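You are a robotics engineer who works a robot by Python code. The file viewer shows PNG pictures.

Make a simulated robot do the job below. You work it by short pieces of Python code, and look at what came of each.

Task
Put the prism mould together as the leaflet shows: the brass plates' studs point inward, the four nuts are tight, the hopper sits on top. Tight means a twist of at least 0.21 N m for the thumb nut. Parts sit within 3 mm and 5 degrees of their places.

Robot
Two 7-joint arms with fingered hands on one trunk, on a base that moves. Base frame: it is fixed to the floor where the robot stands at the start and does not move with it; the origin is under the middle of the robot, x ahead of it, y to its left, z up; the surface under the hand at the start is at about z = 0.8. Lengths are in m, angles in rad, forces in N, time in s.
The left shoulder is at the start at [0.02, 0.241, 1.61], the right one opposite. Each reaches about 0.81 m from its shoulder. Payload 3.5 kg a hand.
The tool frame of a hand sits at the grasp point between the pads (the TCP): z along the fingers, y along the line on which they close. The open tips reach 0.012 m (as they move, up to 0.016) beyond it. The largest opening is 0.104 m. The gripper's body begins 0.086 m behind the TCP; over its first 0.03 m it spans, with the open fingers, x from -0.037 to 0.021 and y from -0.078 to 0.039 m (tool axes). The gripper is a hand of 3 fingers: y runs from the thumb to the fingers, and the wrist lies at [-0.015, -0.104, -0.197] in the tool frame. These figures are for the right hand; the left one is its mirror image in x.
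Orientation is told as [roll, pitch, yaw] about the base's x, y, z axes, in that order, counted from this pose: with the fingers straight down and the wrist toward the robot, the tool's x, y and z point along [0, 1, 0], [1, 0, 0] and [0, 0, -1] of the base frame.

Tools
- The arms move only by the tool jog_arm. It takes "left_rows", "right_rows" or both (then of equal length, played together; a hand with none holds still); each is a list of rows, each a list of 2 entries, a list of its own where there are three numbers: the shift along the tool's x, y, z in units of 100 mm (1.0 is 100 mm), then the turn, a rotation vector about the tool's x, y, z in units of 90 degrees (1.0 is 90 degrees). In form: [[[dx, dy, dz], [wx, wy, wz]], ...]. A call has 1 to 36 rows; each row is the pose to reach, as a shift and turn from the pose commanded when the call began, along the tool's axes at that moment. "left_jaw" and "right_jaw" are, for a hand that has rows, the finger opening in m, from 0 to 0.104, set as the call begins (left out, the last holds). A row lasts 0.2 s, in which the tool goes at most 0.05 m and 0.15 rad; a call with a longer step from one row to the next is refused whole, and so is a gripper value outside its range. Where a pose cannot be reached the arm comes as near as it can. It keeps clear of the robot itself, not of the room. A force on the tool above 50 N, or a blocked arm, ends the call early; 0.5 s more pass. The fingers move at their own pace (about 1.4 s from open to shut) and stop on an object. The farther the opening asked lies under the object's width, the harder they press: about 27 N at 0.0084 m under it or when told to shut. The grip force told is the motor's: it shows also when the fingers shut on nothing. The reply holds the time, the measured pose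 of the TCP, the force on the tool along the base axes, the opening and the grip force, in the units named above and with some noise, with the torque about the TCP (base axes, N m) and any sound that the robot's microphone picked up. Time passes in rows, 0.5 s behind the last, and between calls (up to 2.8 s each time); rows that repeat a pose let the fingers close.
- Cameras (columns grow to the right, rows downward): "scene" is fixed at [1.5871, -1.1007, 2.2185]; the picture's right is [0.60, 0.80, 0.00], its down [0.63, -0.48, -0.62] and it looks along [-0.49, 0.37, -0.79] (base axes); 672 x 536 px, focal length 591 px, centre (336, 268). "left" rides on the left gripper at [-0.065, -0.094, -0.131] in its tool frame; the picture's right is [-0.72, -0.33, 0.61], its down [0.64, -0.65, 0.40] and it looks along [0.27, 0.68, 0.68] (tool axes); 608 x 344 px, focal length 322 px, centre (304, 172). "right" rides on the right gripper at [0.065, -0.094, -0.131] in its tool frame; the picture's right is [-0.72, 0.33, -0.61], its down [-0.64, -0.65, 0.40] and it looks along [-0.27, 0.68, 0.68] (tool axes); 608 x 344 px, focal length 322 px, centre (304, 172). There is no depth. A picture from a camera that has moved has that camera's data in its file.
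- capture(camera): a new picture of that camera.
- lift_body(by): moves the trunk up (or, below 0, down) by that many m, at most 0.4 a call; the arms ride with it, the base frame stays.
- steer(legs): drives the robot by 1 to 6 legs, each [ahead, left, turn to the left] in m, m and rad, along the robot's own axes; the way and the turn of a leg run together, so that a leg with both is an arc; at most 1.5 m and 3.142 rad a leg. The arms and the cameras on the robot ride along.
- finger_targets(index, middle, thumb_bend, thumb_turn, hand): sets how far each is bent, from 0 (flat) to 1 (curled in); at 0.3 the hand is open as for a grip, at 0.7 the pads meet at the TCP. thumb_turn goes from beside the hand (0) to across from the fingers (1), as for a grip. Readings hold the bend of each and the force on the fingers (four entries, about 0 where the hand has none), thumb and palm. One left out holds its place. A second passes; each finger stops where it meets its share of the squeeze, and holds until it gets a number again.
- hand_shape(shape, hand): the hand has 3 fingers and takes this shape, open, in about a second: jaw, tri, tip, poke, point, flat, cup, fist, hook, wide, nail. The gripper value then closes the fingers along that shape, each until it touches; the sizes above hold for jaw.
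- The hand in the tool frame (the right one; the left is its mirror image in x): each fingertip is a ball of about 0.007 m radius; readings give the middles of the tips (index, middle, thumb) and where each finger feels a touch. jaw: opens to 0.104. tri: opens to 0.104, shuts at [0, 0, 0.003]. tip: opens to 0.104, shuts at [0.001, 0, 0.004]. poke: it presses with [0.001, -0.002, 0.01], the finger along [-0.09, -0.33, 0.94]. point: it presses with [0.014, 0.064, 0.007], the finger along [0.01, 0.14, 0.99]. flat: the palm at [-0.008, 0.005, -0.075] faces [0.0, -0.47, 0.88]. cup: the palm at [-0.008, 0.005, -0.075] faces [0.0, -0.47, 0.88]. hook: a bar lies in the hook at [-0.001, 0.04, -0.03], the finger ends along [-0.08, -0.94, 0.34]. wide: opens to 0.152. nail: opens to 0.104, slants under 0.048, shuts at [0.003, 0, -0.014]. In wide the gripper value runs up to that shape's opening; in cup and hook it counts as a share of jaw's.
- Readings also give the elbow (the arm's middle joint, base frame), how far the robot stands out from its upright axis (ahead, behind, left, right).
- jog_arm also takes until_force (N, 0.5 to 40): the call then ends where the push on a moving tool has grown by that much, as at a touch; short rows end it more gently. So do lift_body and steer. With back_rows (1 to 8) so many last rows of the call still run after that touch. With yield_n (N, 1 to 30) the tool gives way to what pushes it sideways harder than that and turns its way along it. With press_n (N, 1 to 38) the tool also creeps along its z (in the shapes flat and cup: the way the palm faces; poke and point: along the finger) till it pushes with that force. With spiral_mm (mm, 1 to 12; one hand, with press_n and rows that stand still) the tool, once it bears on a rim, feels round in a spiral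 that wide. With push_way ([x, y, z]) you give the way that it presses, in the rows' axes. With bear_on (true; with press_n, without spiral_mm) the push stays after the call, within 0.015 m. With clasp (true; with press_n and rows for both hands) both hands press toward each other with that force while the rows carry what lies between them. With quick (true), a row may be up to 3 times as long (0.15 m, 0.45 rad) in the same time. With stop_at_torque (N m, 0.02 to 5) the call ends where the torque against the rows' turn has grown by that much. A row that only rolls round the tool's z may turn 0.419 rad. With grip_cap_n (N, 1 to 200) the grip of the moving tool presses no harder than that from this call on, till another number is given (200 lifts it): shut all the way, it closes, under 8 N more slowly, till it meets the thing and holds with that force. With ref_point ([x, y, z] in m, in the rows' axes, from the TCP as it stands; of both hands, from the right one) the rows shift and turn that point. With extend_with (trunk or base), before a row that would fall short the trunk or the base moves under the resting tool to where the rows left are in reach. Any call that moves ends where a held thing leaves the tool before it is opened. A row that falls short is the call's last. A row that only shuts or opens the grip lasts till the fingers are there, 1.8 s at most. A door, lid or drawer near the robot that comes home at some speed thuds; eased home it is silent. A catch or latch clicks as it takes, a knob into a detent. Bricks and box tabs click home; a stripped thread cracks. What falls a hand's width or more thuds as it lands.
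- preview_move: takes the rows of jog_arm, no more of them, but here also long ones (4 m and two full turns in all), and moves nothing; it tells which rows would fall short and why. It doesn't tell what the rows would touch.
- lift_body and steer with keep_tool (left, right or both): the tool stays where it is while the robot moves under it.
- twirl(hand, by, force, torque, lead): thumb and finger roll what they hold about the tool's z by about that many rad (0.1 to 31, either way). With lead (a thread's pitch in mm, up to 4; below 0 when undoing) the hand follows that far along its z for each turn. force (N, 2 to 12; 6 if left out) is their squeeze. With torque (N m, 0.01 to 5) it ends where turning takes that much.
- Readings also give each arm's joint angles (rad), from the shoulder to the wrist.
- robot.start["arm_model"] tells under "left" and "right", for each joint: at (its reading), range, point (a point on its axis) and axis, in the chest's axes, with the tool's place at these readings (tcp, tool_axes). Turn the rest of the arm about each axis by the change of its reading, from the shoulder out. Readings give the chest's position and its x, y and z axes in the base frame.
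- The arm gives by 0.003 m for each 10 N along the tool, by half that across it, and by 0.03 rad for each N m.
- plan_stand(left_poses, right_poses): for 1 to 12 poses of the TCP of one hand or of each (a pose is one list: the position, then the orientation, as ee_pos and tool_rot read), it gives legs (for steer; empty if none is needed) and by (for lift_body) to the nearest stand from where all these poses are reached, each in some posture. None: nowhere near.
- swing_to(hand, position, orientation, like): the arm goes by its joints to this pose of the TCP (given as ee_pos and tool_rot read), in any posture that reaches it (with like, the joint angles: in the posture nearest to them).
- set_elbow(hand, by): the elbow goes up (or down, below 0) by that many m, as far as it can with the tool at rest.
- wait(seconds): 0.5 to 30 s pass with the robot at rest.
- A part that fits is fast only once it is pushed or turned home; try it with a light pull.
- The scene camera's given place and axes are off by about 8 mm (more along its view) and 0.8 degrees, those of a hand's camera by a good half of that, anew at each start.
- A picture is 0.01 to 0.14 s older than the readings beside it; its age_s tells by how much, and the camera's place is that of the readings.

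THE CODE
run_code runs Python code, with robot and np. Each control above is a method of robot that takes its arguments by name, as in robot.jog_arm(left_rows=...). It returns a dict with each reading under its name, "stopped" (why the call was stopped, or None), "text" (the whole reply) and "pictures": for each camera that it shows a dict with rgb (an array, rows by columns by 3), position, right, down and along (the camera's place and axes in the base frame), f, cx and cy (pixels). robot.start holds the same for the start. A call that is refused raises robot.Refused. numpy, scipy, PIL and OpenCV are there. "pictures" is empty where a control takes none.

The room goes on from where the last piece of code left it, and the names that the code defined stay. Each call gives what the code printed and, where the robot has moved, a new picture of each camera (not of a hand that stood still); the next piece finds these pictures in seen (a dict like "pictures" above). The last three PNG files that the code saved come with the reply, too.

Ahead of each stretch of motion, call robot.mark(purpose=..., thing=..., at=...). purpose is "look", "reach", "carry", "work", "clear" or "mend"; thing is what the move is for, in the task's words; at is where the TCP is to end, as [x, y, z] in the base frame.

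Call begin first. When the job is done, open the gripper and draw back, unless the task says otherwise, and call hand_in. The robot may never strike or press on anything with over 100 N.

Request:
begin()

```text
The code runs in /workdir/runs/start0.
time_s: 0.0
left_ee_pos: [0.2833, -0.0167, 1.1478]
left_tool_rot: [0.0, 0.0, 0.0]
left_wrist_force: [0.4, 0.1, -0.2]
left_torque: [-0.02, 0.02, 0.0]
left_grip_width: 0.1038
left_finger_force: 0.1
left_shape: jaw
left_bend: [0.3, 0.3, 0.3, 0.97]
left_finger forces: [0.0, 0.0, 0.0, 0.0, 0.1, 0.1]
left_fingertips: [[-0.0056, 0.0576, 0.0038], [0.0104, 0.0594, 0.0042], [-0.0007, -0.0591, 0.0019]]
left_joint angles: [0.11, 0.124, -1.133, 1.864, -0.431, -1.517, 1.115]
left_elbow: [0.064, 0.2508, 1.3089]
right_ee_pos: [0.3102, -0.343, 1.085]
right_tool_rot: [-0.001, 0.0, 0.002]
right_wrist_force: [-0.1, -0.2, -0.2]
right_torque: [-0.02, -0.02, -0.01]
right_grip_width: 0.1036
right_finger_force: 0.0
right_shape: jaw
right_bend: [0.3, 0.3, 0.3, 0.97]
right_finger forces: [0.1, 0.0, 0.0, 0.1, 0.0, 0.1]
right_fingertips: [[0.0061, 0.0575, 0.0028], [-0.0105, 0.0583, 0.0045], [0.0002, -0.0588, 0.0015]]
right_joint angles: [-0.426, 0.518, -0.026, 1.857, 0.319, -0.752, 0.237]
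right_elbow: [-0.062, -0.3882, 1.3626]
trunk travel left (down, up): [-0.704, 0.05]
robot x, y, heading: [-0.0001, -0.0021, 0.0]
stands out: [0.386, 0.24, 0.318, 0.456]
chest position: [0.0004, 0.0, 1.6099]
chest axes: [[1.0, 0.0, -0.0007], [0.0, 1.0, 0.0], [0.0007, 0.0, 1.0]]
at 0 s; pictures: scene, right, left
```

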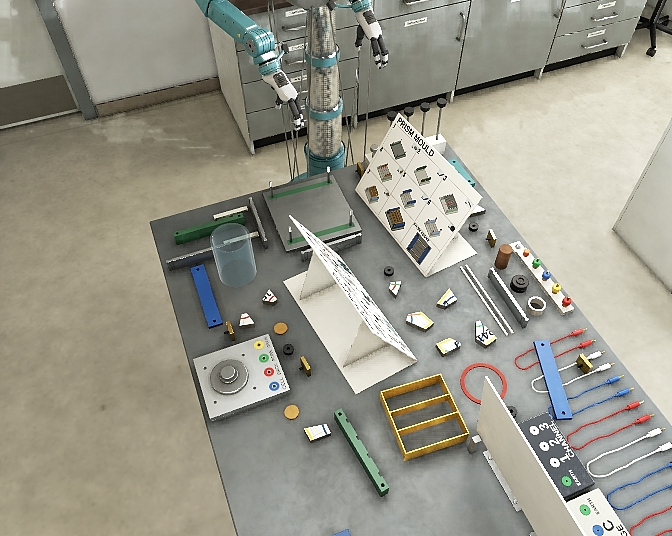

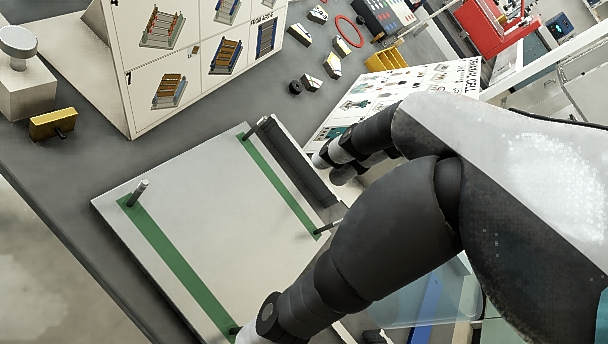

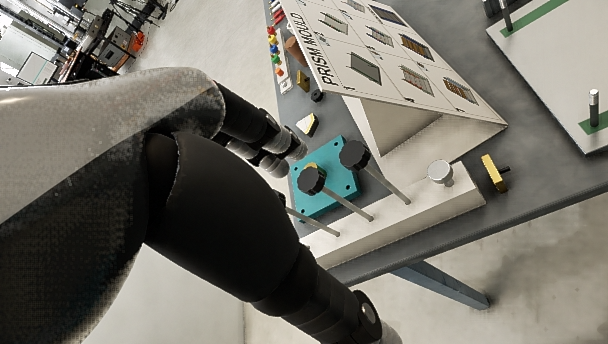

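```python
from PIL import Image
import cv2, os, json
print(robot.start.keys())
P=robot.start['pictures']
for k,v in P.items():
    print(k,{a:(b if a!='rgb' else b.shape) for a,b in v.items()})
    Image.fromarray(v['rgb']).save(f'start_{k}.png')
def crop(img,box,s,name):
    x0,y0,x1,y1=box
    im=Image.fromarray(img[y0:y1,x0:x1]).resize(((x1-x0)*s,(y1-y0)*s),Image.BICUBIC); im.save(name)
crop(P['scene']['rgb'],(340,90,520,290),6,'a.png')
crop(P['scene']['rgb'],(140,150,420,430),4,'b.png')
crop(P['scene']['rgb'],(370,200,672,500),4,'c.png')
print(os.getcwd()); print(robot.start['arm_model'])
```

```text
dict_keys(['stopped', 'text', 'time_s', 'left_ee_pos', 'left_tool_rot', 'left_wrist_force', 'left_torque', 'left_grip_width', 'left_finger_force', 'left_shape', 'left_bend', 'left_finger forces', 'left_fingertips', 'left_joint angles', 'left_elbow', 'right_ee_pos', 'right_tool_rot', 'right_wrist_force', 'right_torque', 'right_grip_width', 'right_finger_force', 'right_shape', 'right_bend', 'right_finger forces', 'right_fingertips', 'right_joint angles', 'right_elbow', 'trunk travel left (down, up)', 'robot x, y, heading', 'stands out', 'chest position', 'chest axes', 'pictures', 'arm_model'])
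scene {'position': array([ 1.5871, -1.1007,  2.2185]), 'right': array([0.6044, 0.7967, 0.    ]), 'down': array([ 0.6268, -0.4755, -0.6173]), 'along': array([-0.4918,  0.3731, -0.7867]), 'f': 591.0, 'cx': 336.0, 'cy': 268.0, 'age_s': 0.101, 'rgb': (536, 672, 3)}
right {'position': array([ 0.2158, -0.2784,  1.2163]), 'right': array([ 0.3254, -0.7195,  0.6136]), 'down': array([-0.6527, -0.6404, -0.4047]), 'along': array([ 0.6841, -0.2689, -0.678 ]), 'f': 322.2, 'cx': 304.0, 'cy': 172.0, 'age_s': 0.114, 'rgb': (344, 608, 3)}
left {'position': array([ 0.1879, -0.0822,  1.2778]), 'right': array([-0.3246, -0.7183, -0.6153]), 'down': array([-0.6532,  0.6408, -0.4034]), 'along': array([ 0.684 ,  0.271 , -0.6773]), 'f': 322.2, 'cx': 304.0, 'cy': 172.0, 'age_s': 0.112, 'rgb': (344, 608, 3)}
/workdir/runs/start0
{'left': {'at': [0.10978, 0.12409, -1.13324, 1.86314, -0.43197, -1.51687, 1.11457], 'range': [[-1.15192, 2.96706], [-0.40143, 2.56563], [-2.56563, 2.56563], [0.03491, 2.51327], [-2.86234, 2.86234], [-2.00713, 2.00713], [-3.00197, 3.00197]], 'point': [[0.02, 0.1735, 0.0], [0.02, 0.2405, 0.0], [0.0298, 0.2517, -0.0892], [0.0653, 0.252, -0.2993], [0.106, 0.1681, -0.3072], [0.1787, -0.0016, -0.2652], [0.2118, -0.0016, -0.3091]], 'axis': [[0.0, -1.0, 0.0], [0.994, 0.0, 0.1096], [-0.1088, -0.1238, 0.9863], [-0.8946, -0.4204, -0.1514], [-0.3837, 0.8964, -0.2221], [-0.7165, -0.4407, -0.5407], [-0.6024, 0.0001, 0.7982]], 'slides': [False, False, False, False, False, False, False], 'tcp': [0.2832, -0.0167, -0.4624], 'tool_axes': [[0.0, 1.0, -0.0001], [1.0, 0.0, 0.0007], [0.0007, -0.0001, -1.0]]}, 'right': {'at': [-0.42534, 0.51889, -0.02583, 1.85686, 0.31974, -0.75154, 0.23771], 'range': [[-1.15192, 2.96706], [-0.40143, 2.56563], [-2.56563, 2.56563], [0.03491, 2.51327], [-2.86234, 2.86234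], [-2.00713, 2.00713], [-3.00197, 3.00197]], 'point': [[0.02, -0.1735, 0.0], [0.02, -0.2405, 0.0], [-0.0124, -0.2854, -0.0716], [-0.062, -0.3895, -0.2507], [0.0218, -0.3886, -0.2924], [0.2054, -0.358, -0.3271], [0.2385, -0.358, -0.371]], 'axis': [[0.0, -1.0, 0.0], [-0.9109, 0.0, 0.4126], [-0.3583, -0.496, -0.791], [0.2281, -0.868, 0.441], [0.9696, 0.1615, -0.1837], [0.1888, -0.9716, 0.1424], [0.6023, 0.0, -0.7983]], 'slides': [False, False, False, False, False, False, False], 'tcp': [0.3099, -0.3429, -0.5243], 'tool_axes': [[-0.0009, 1.0, -0.0006], [1.0, 0.0009, 0.0006], [0.0006, -0.0006, -1.0]]}}
at 0 s; pictures: a.png, b.png, c.png
```

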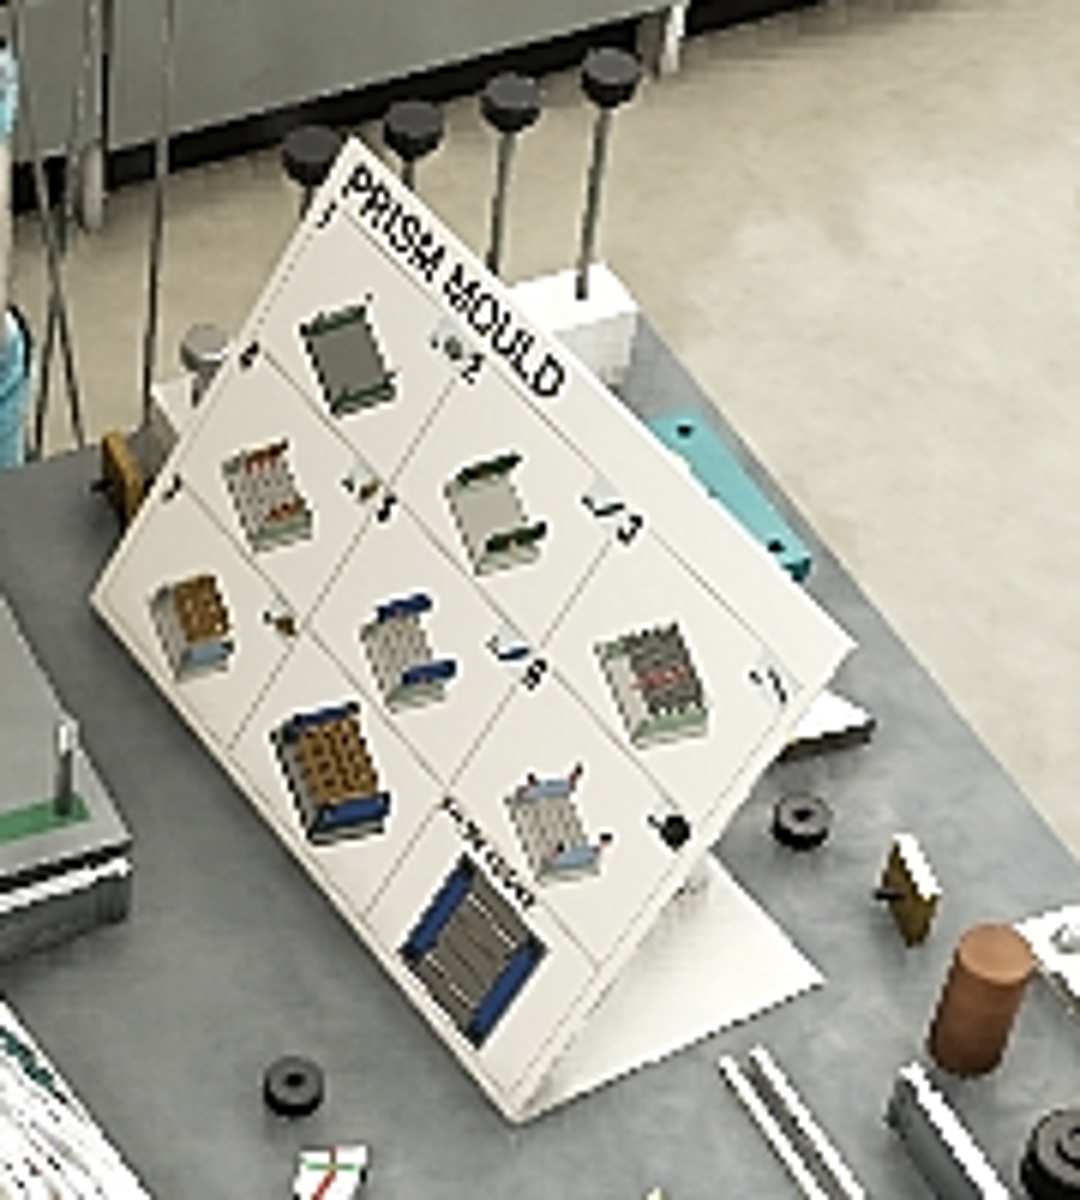

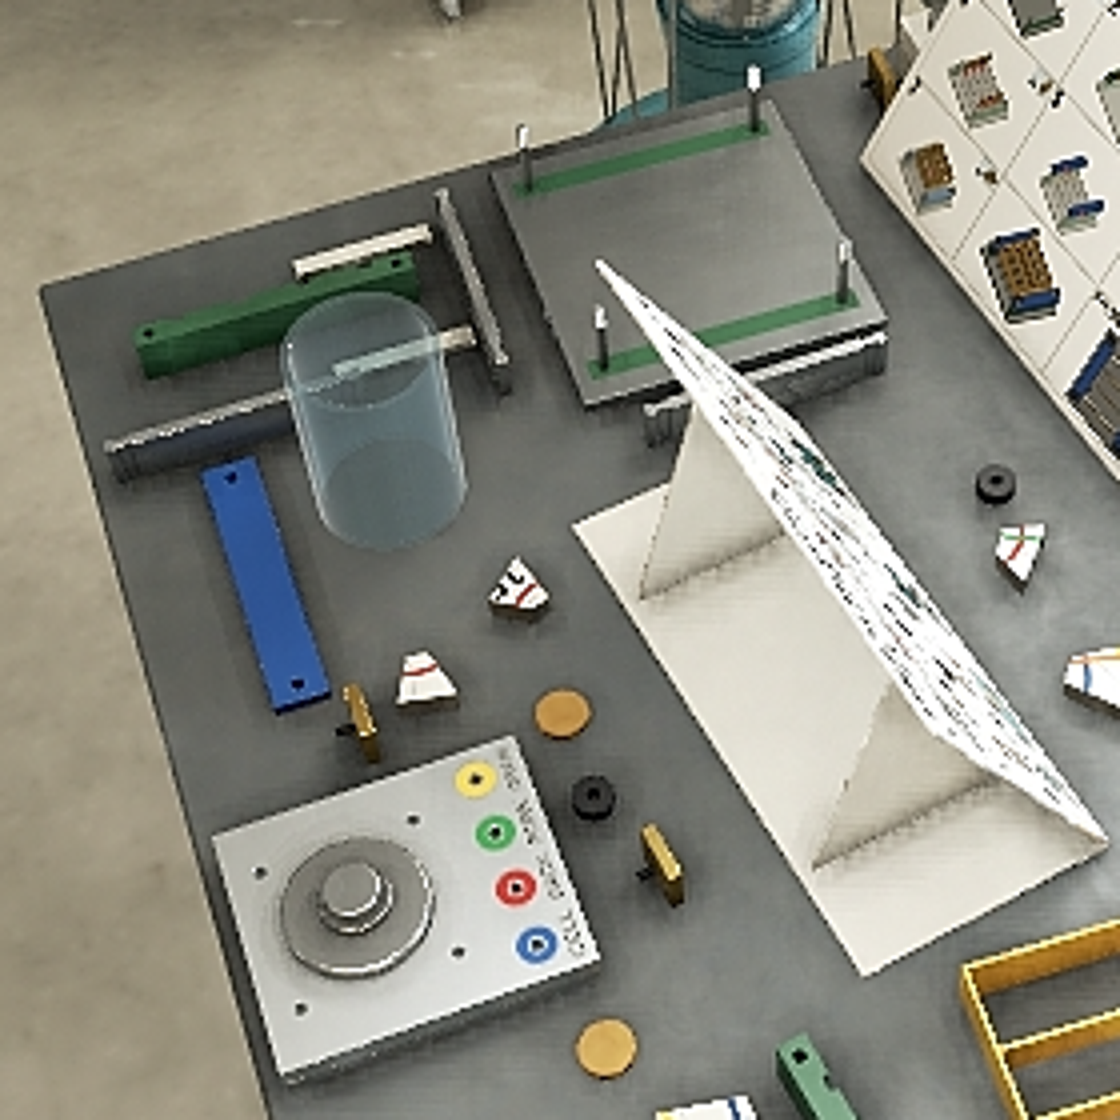

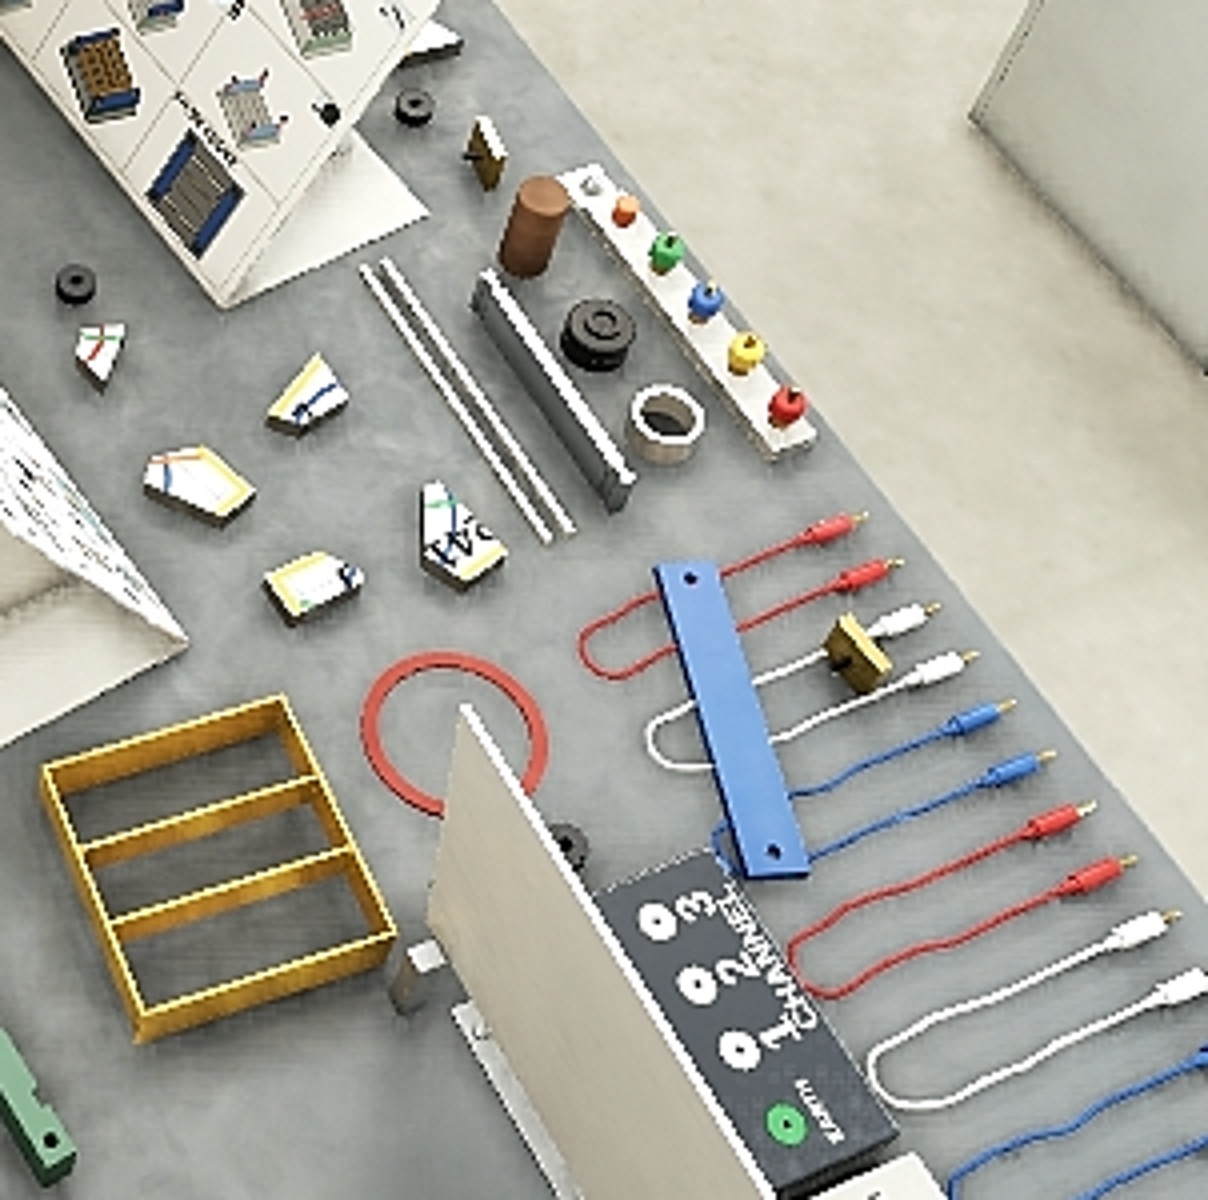

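```python
def grab(cam,n=6):
    L=[]
    for i in range(n):
        r=robot.capture(camera=cam); p=r['pictures'][cam]; L.append(p['rgb'].astype(np.float32))
    q=dict(p); q['rgb']=np.clip(np.mean(L,0)+.5,0,255).astype(np.uint8); q['std']=float(np.std(L,0).mean()); q['t']=r.get('time_s')
    return q
S0=grab('scene',8);R0=grab('right',6);L0=grab('left',6)
print(S0['std'],R0['std'],L0['std'],S0['t'],L0['t'])
def crop(img,box,s,name):
    x0,y0,x1,y1=box
    im=Image.fromarray(img[y0:y1,x0:x1]).resize((int((x1-x0)*s),int((y1-y0)*s)),Image.LANCZOS); im.save(name)
crop(R0['rgb'],(0,0,330,150),4,'a.png')
crop(R0['rgb'],(60,100,400,344),4,'b.png')
crop(L0['rgb'],(250,0,608,260),4,'c.png')
```

```text
0.7172455787658691 6.874683856964111 4.737433433532715 None None
at 0 s; pictures: a.png, b.png, c.png
```

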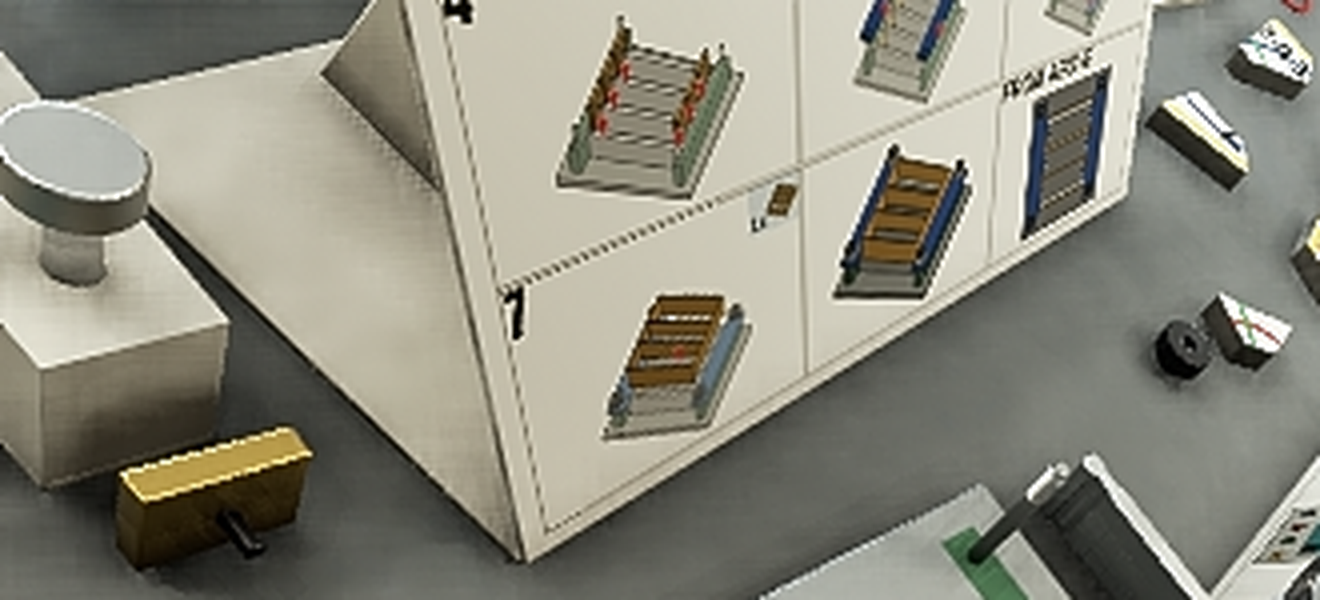

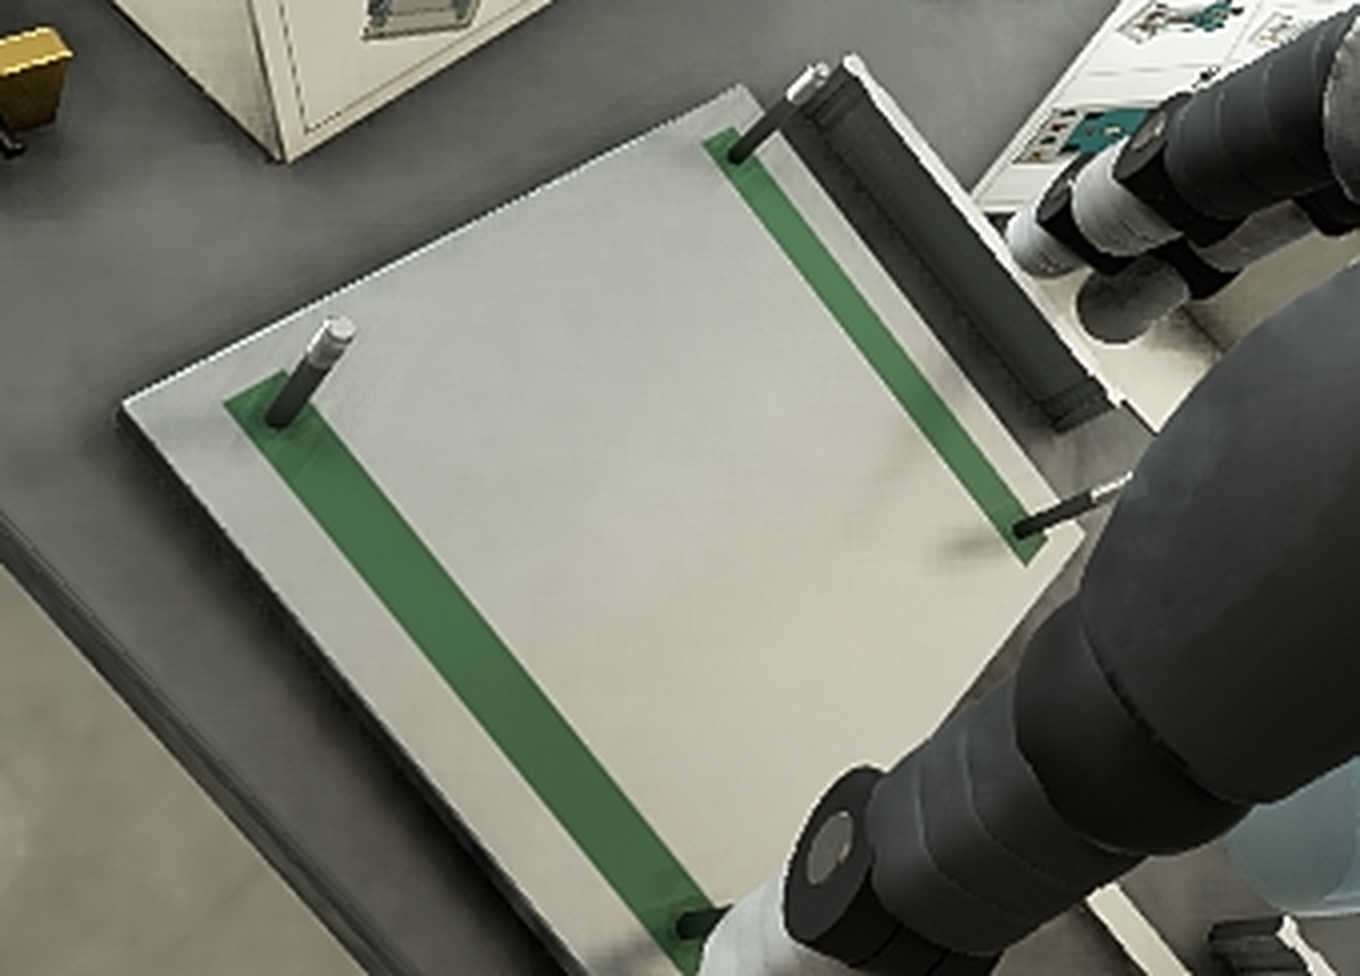

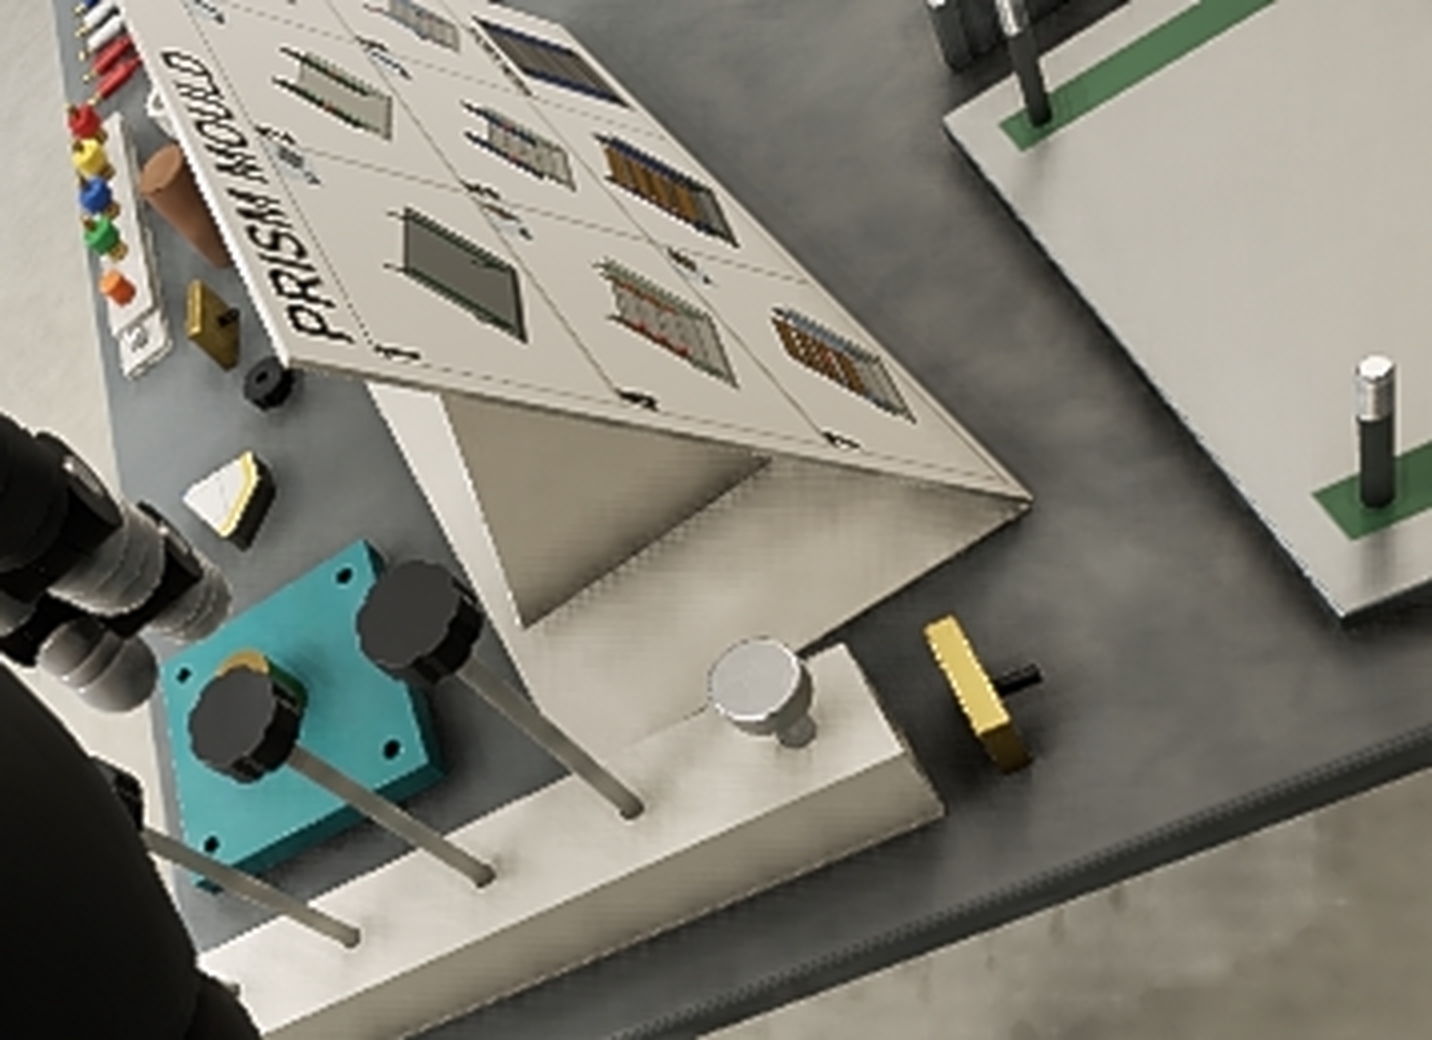

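```python
from scipy.spatial.transform import Rotation as Rot
from PIL import ImageDraw
np.set_printoptions(precision=4,suppress=True,linewidth=150)
def ray(p,u,v):
    d=np.array(p['along'])+np.array(p['right'])*(u-p['cx'])/p['f']+np.array(p['down'])*(v-p['cy'])/p['f']
    return np.array(p['position']),d/np.linalg.norm(d)
def onz(p,u,v,z):
    o,d=ray(p,u,v); return o+d*(z-o[2])/d[2]
def proj(p,X):
    X=np.asarray(X,float); d=X-np.array(p['position']); z=d@np.array(p['along'])
    return np.stack([p['cx']+p['f']*(d@np.array(p['right']))/z,p['cy']+p['f']*(d@np.array(p['down']))/z],-1)
def tri(obs):
    A=np.zeros((3,3));b=np.zeros(3)
    for p,u,v in obs:
        o,d=ray(p,u,v);M=np.eye(3)-np.outer(d,d);A+=M;b+=M@o
    X=np.linalg.solve(A,b)
    return X,[proj(p,X)-np.array([u,v]) for p,u,v in obs]
def ortho(p,xr,yr,z,res,name=None,grid=0.05):
    # picture: up = +x, left = +y
    xs=np.arange(xr[1],xr[0],-res);ys=np.arange(yr[1],yr[0],-res)
    X,Y=np.meshgrid(xs,ys,indexing='ij')
    uv=proj(p,np.stack([X,Y,np.full_like(X,z)],-1)).astype(np.float32)
    im=cv2.remap(p['rgb'],uv[...,0]-0.5,uv[...,1]-0.5,cv2.INTER_CUBIC)
    I=Image.fromarray(im);D=ImageDraw.Draw(I,'RGBA')
    if grid:
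        for x in np.arange(np.ceil(xr[0]/grid)*grid,xr[1],grid):
            r=(xr[1]-x)/res;D.line([(0,r),(I.width,r)],fill=(255,255,0,60));D.text((2,r),f'{x:.3f}',fill=(255,0,0,255))
        for y in np.arange(np.ceil(yr[0]/grid)*grid,yr[1],grid):
            c=(yr[1]-y)/res;D.line([(c,0),(c,I.height)],fill=(255,255,0,60));D.text((c,2),f'{y:.3f}',fill=(255,0,0,255))
    if name:I.save(name)
    return I
ortho(S0,(0.15,1.45),(-0.95,0.35),0.8,0.001,'a.png',0.1)
# corners of base plate
print(tri([(R0,60+122/4,100+405/4),(L0,250+1345/4,612/4),(S0,140+768/4,150+100/4)]))
print(tri([(R0,60+740/4,100+85/4),(L0,250+945/4,120/4),(S0,140+888/4,150+315/4)]))
print(tri([(R0,60+340/4,100+328/4),(L0,250+1376/4,365/4),(S0,140+754/4,150+68/4)]))
```

```text
(array([ 0.3661, -0.2204,  0.817 ]), [array([-0.5653, -5.5015]), array([-18.1866,   3.5012]), array([-6.6655,  0.276 ])])
(array([ 0.6245, -0.2946,  0.8159]), [array([ 0.3891, -3.9806]), array([-10.6376,   5.3336]), array([-6.9719,  1.2331])])
(array([ 0.3881, -0.2518,  0.8873]), [array([-0.2245, -6.5068]), array([-20.7337,   6.4974]), array([-7.117 ,  0.1367])])
at 0 s; pictures: a.png
```

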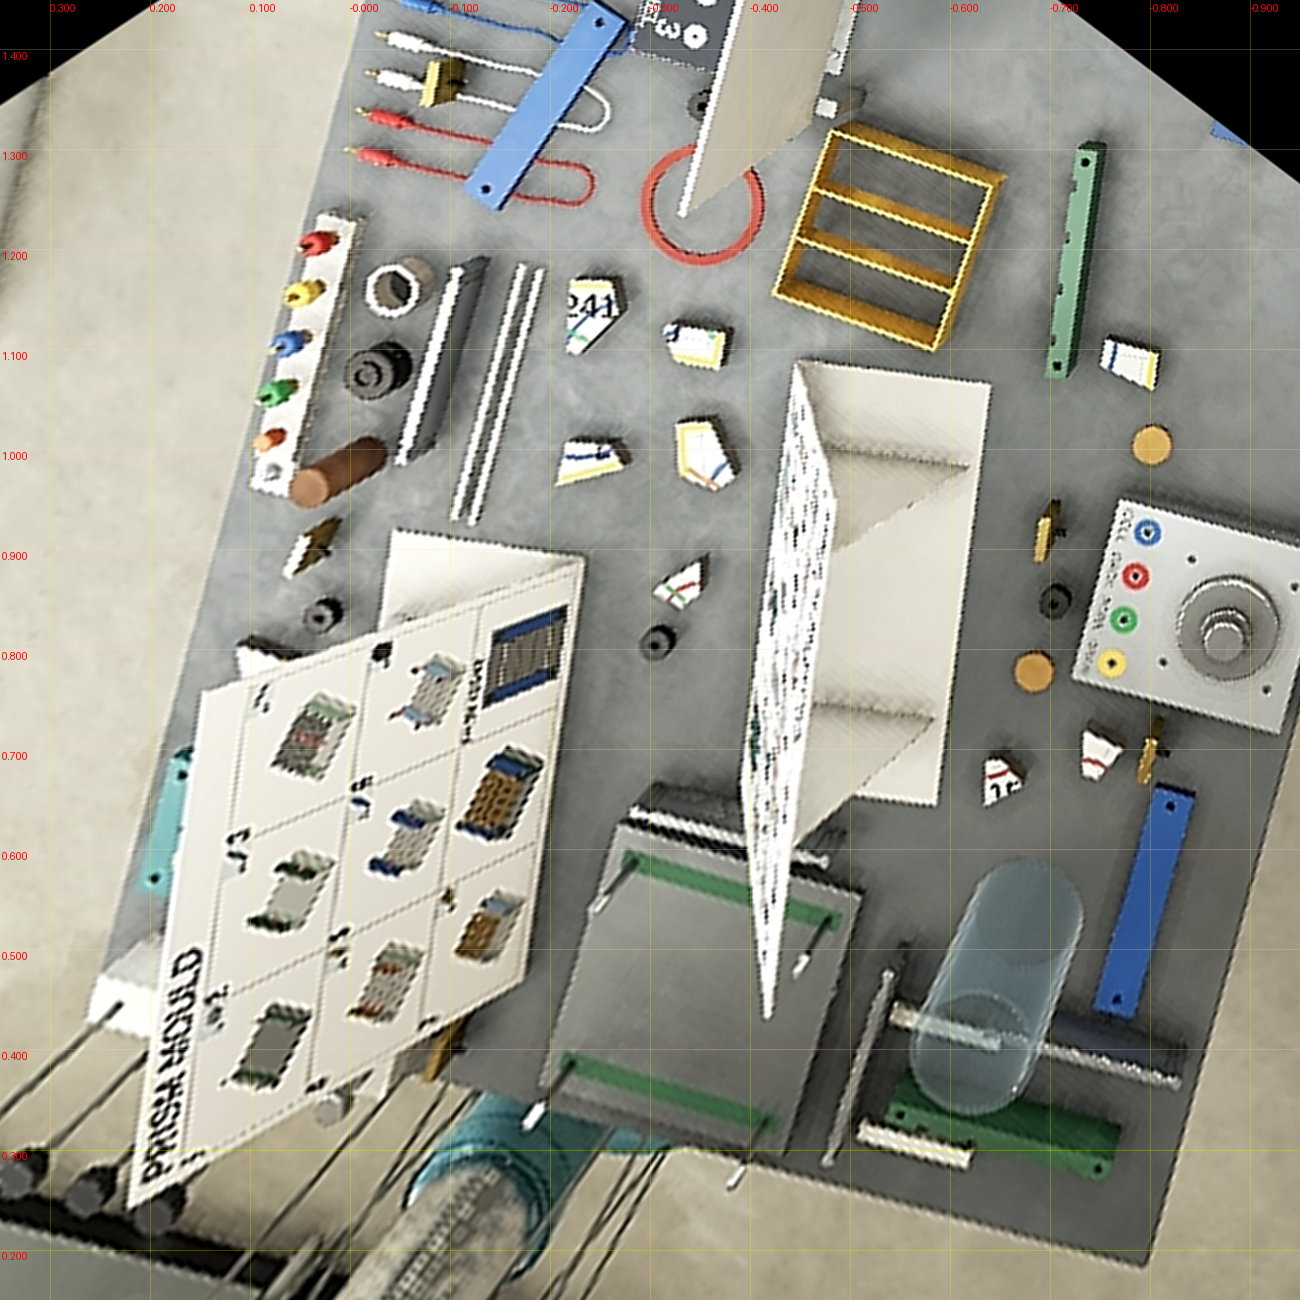

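```python
import time
t=time.time()
for i in range(3):
    r=robot.capture(camera='right');p=r['pictures']['right'];print(p['position'],p['along'],p['age_s'])
print(time.time()-t, r.keys(), r['text'])
print([m for m in dir(robot) if not m.startswith('_')])
print(tri([(R0,60+122/4,100+405/4),(L0,250+1345/4,612/4)]))
print(tri([(R0,60+740/4,100+85/4),(L0,250+945/4,120/4)]))
print(tri([(R0,60+340/4,100+328/4),(L0,250+1376/4,365/4)]))
print(tri([(R0,60+285/4,100+160/4),(L0,250+1033/4,497/4)]))
for pose in ([0.33,-0.66,0.83,0,0,-0.25],[0.47,-0.35,0.83,0,0,-0.25],[0.81,-0.31,0.81,0,0,0],[1.19,-0.72,0.83,0,0,1.3],[1.21,-0.54,0.83,0,0,1.3]):
    try: print(pose,robot.plan_stand(right_poses=[pose])['text'])
    except Exception as e: print(pose,e)
Image.fromarray(S0['rgb']).resize((1344,1072),Image.LANCZOS).save('a.png')
```

```text
[ 0.2158 -0.2784  1.2163] [ 0.6841 -0.2689 -0.678 ] 0.114
[ 0.2158 -0.2784  1.2163] [ 0.6841 -0.2689 -0.678 ] 0.114
[ 0.2158 -0.2784  1.2163] [ 0.6841 -0.2689 -0.678 ] 0.114
1.2571673393249512 dict_keys(['stopped', 'text', 'taken', 'pictures']) taken
['Refused', 'start']
(array([ 0.3513, -0.2281,  0.839 ]), [array([-1.5494,  1.5746]), array([-1.6002, -1.2785])])
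(array([ 0.5934, -0.2973,  0.8405]), [array([ 0.4543, -0.3719]), array([0.3424, 0.5155])])
(array([ 0.3708, -0.2578,  0.9081]), [array([-0.7853,  0.8243]), array([-0.8429, -0.6909])])
(array([ 0.4442, -0.2064,  0.8303]), [array([-0.4999,  0.4811]), array([-0.4219, -0.4221])])
[0.33, -0.66, 0.83, 0, 0, -0.25] legs: []
by: -0.5
[0.47, -0.35, 0.83, 0, 0, -0.25] legs: []
by: -0.3
[0.81, -0.31, 0.81, 0, 0, 0] legs: [[0.15, -0.075, 0.0]]
by: -0.5
[1.19, -0.72, 0.83, 0, 0, 1.3] legs: [[0.675, -1.05, 0.0], [0.0, 0.0, 1.047]]
by: -0.4
[1.21, -0.54, 0.83, 0, 0, 1.3] legs: [[0.75, -1.05, 0.0], [0.0, 0.0, 1.571]]
by: -0.4
at 0 s; pictures: scene, a.png
```

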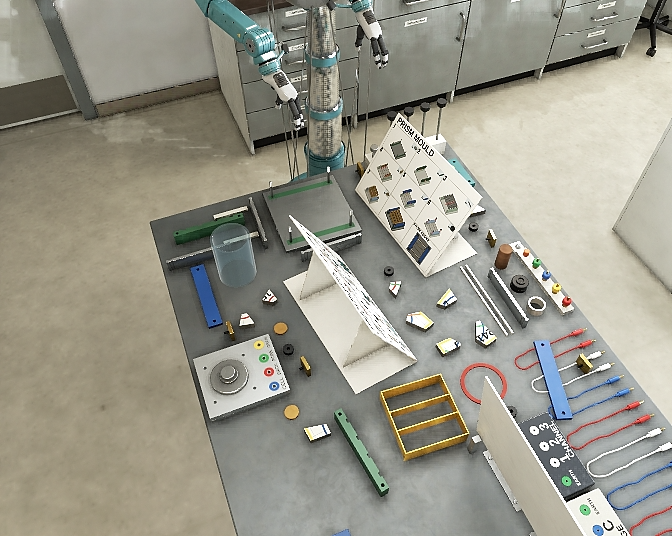

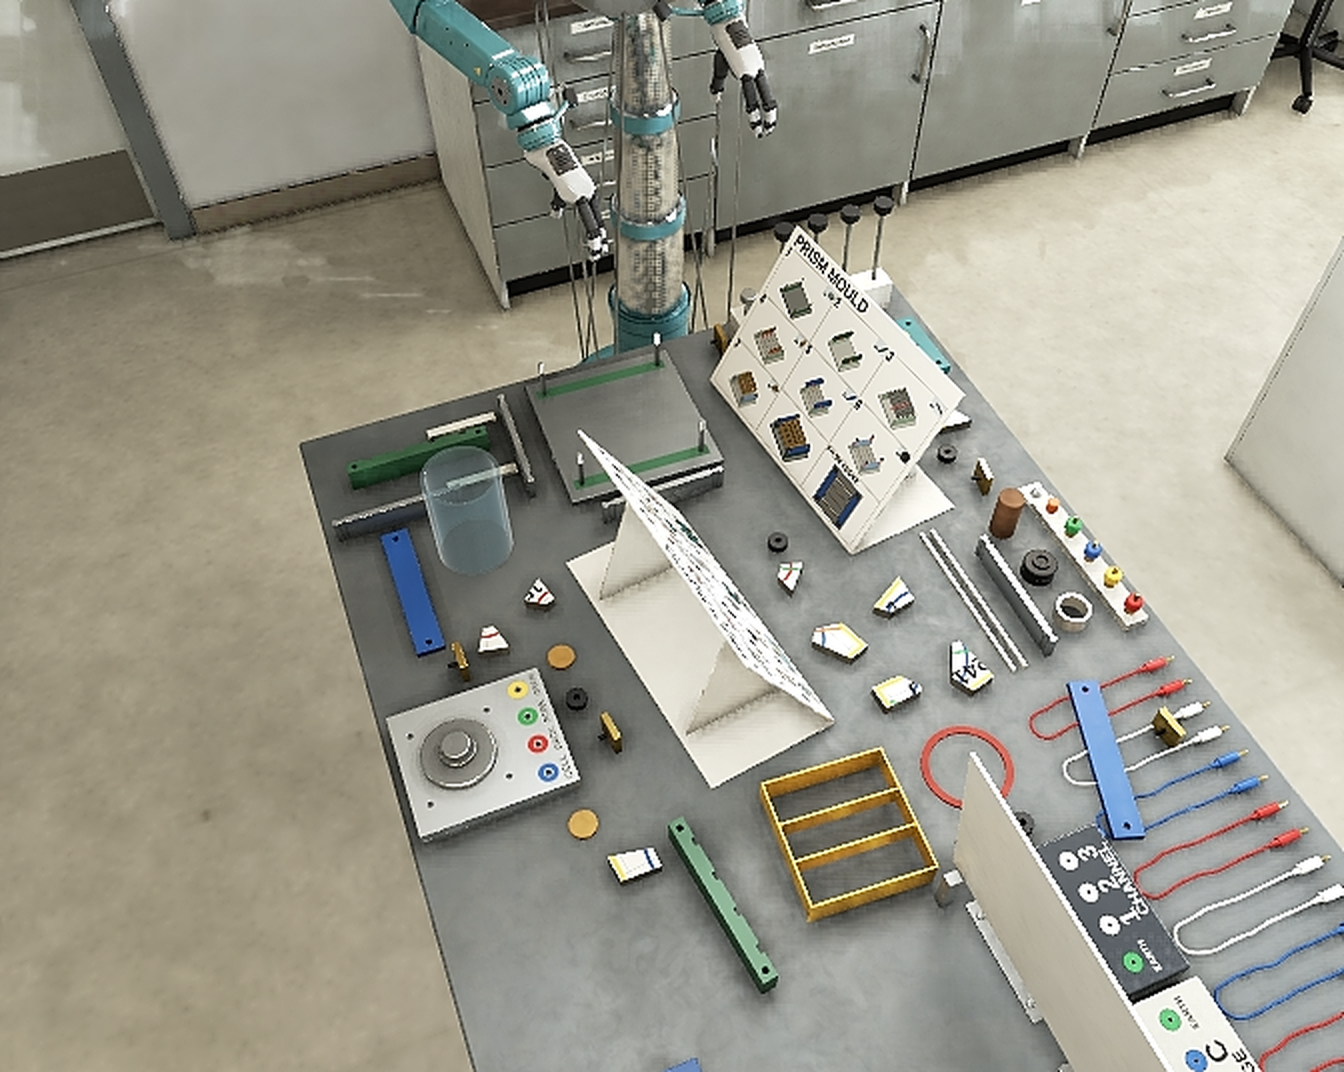

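```python
from scipy.optimize import least_squares
VIEWS={'S0':dict(S0,cam='scene'),'R0':dict(R0,cam='right'),'L0':dict(L0,cam='left')}
CAL={c:np.zeros(6) for c in('scene','right','left')}
def camR(p):
    M=np.array([p['right'],p['down'],p['along']],float).T
    U,_,Vt=np.linalg.svd(M);return U@Vt
def fix(p,d=None,e=None):
    d=CAL[p['cam']] if d is None else d
    R=camR(p);pos=np.array(p['position'])+R@d[:3];R2=R@Rot.from_rotvec(d[3:6]).as_matrix()
    if e is not None:
        pos=pos+e[:3];R2=Rot.from_rotvec(e[3:6]).as_matrix()@R2
    q=dict(p);q.update(position=pos,right=R2[:,0],down=R2[:,1],along=R2[:,2]);return q
def V(n): return fix(VIEWS[n])
OBS=[]
def add(view,org,s,d):
    for k,(u,v) in d.items(): OBS.append((view,k,org[0]+u/s,org[1]+v/s))
add('R0',(60,100),4,dict(pNL=(122,405),pFL=(740,85),pFR=(1085,535),sNLn=(223,405),sNLf=(285,369),sFLn=(701,143),sFLf=(731,126),tNL=(340,328),tFL=(818,70),lfNB=(285,162)))
add('R0',(0,0),4,dict(knob=(72,148),b1a=(119,472),b1b=(135,500),b1c=(289,428),b1d=(313,453),N1=(1186,342),lfFB=(1128,192),wNR=(43,368),wFR=(229,322)))
add('L0',(250,0),4,dict(pNL=(1345,612),pFL=(945,120),sNLn=(1353,540),sNLf=(1311,494),sFLn=(1023,152),sFLf=(998,126),tNL=(1376,365),lfNB=(1033,497),lfNT=(287,362),knob=(757,680),wNR=(903,750),wFR=(840,643),N2=(264,378),b1c=(924,627),b1d=(951,615),b1b=(1010,722),b1a=(980,737)))
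add('S0',(140,150),4,dict(pNL=(768,100),pFL=(888,315),pFR=(584,400),tNL=(754,70),tFL=(845,244),lfNB=(861,160),N1=(996,480)))
add('S0',(340,90),6,dict(lfNT=(350,138),lfFB=(518,1125),N2=(803,815),knob=(205,343)))
def BA(verbose=True):
    names=sorted({o[1] for o in OBS});names=[n for n in names if sum(o[1]==n for o in OBS)>1]
    X0=np.array([tri([(V(o[0]),o[2],o[3]) for o in OBS if o[1]==n])[0] for n in names])
    cams=list(CAL)
    sig={'scene':[.006,.006,.012,.012,.012,.012],'right':[.003]*3+[.006]*3,'left':[.003]*3+[.006]*3}
    def f(x):
        c={k:x[6*i:6*i+6] for i,k in enumerate(cams)};X=x[18:].reshape(-1,3)
        vs={n:fix(p,c[p['cam']]) for n,p in VIEWS.items()}
        r=[(proj(vs[o[0]],X[names.index(o[1])])-o[2:4])/0.5 for o in OBS if o[1] in names]
        return np.concatenate(r+[c[k]/sig[k] for k in cams])
    s=least_squares(f,np.concatenate([CAL[k] for k in cams]+[X0.ravel()]),loss='soft_l1')
    for i,k in enumerate(cams):CAL[k]=s.x[6*i:6*i+6]
    PT=dict(zip(names,s.x[18:].reshape(-1,3)))
    if verbose:
        print(CAL);r=f(s.x)[:-18].reshape(-1,2)*.5;print('rms',np.sqrt((r**2).mean()))
        for o,e in zip([o for o in OBS if o[1] in names],r):
            if np.abs(e).max()>0.8:print(o[:2],e)
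        for n in names:print(n,PT[n])
    return PT
PT=BA()
```

```text
{'scene': array([ 0.0001, -0.    ,  0.0029, -0.0015, -0.0157, -0.0033]), 'right': array([ 0.0027,  0.0025, -0.002 ,  0.0001,  0.0012, -0.0023]), 'left': array([-0.0013,  0.0008,  0.0081,  0.0001, -0.0039,  0.0066])}
rms 0.21702856833413392
N1 [ 0.7988 -0.3372  0.8176]
N2 [ 0.8227 -0.0089  0.8163]
b1a [ 0.3872 -0.1303  0.8361]
b1b [ 0.3831 -0.1389  0.8389]
b1c [ 0.4274 -0.1433  0.8373]
b1d [ 0.426  -0.1521  0.8363]
knob [ 0.4138 -0.0906  0.9019]
lfFB [ 0.8811 -0.2618  0.8063]
lfNB [ 0.4591 -0.2052  0.8053]
lfNT [ 0.4785 -0.0542  1.0644]
pFL [ 0.6176 -0.3016  0.8153]
pFR [ 0.5486 -0.5405  0.8174]
pNL [ 0.3614 -0.2281  0.8139]
sFLf [ 0.5989 -0.3101  0.8117]
sFLn [ 0.5792 -0.3049  0.8127]
sNLf [ 0.398  -0.252   0.8117]
sNLn [ 0.3784 -0.2468  0.8119]
tFL [ 0.5856 -0.3175  0.8811]
tNL [ 0.3833 -0.2599  0.8841]
wFR [ 0.4314 -0.1192  0.8559]
wNR [ 0.3881 -0.1091  0.8574]
at 0 s; pictures: none, as the robot has not moved
```

```python
def rect(p,O,A,B,res,name=None):
    O,A,B=map(np.array,(O,A,B));w=int(np.linalg.norm(A)/res);h=int(np.linalg.norm(B)/res)
    a,b=np.meshgrid((np.arange(w)+.5)/w,(np.arange(h)+.5)/h)
    uv=proj(p,O+a[...,None]*A+b[...,None]*B).astype(np.float32)
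    im=cv2.remap(p['rgb'],uv[...,0]-.5,uv[...,1]-.5,cv2.INTER_LANCZOS4)
    if name:Image.fromarray(im).save(name)
    return im
A_=PT['lfFB']-PT['lfNB'];B_=PT['lfNB']-PT['lfNT']
rect(V('S0'),PT['lfNT'],A_,B_,0.0003,'a.png')
rect(V('R0'),PT['lfNT'],A_,B_,0.0003,'b.png')
ortho(V('S0'),(0.1,1.5),(-1.05,0.3),0.802,0.001,'c.png',0.1)
```

```text
at 0 s; pictures: a.png, b.png, c.png
```

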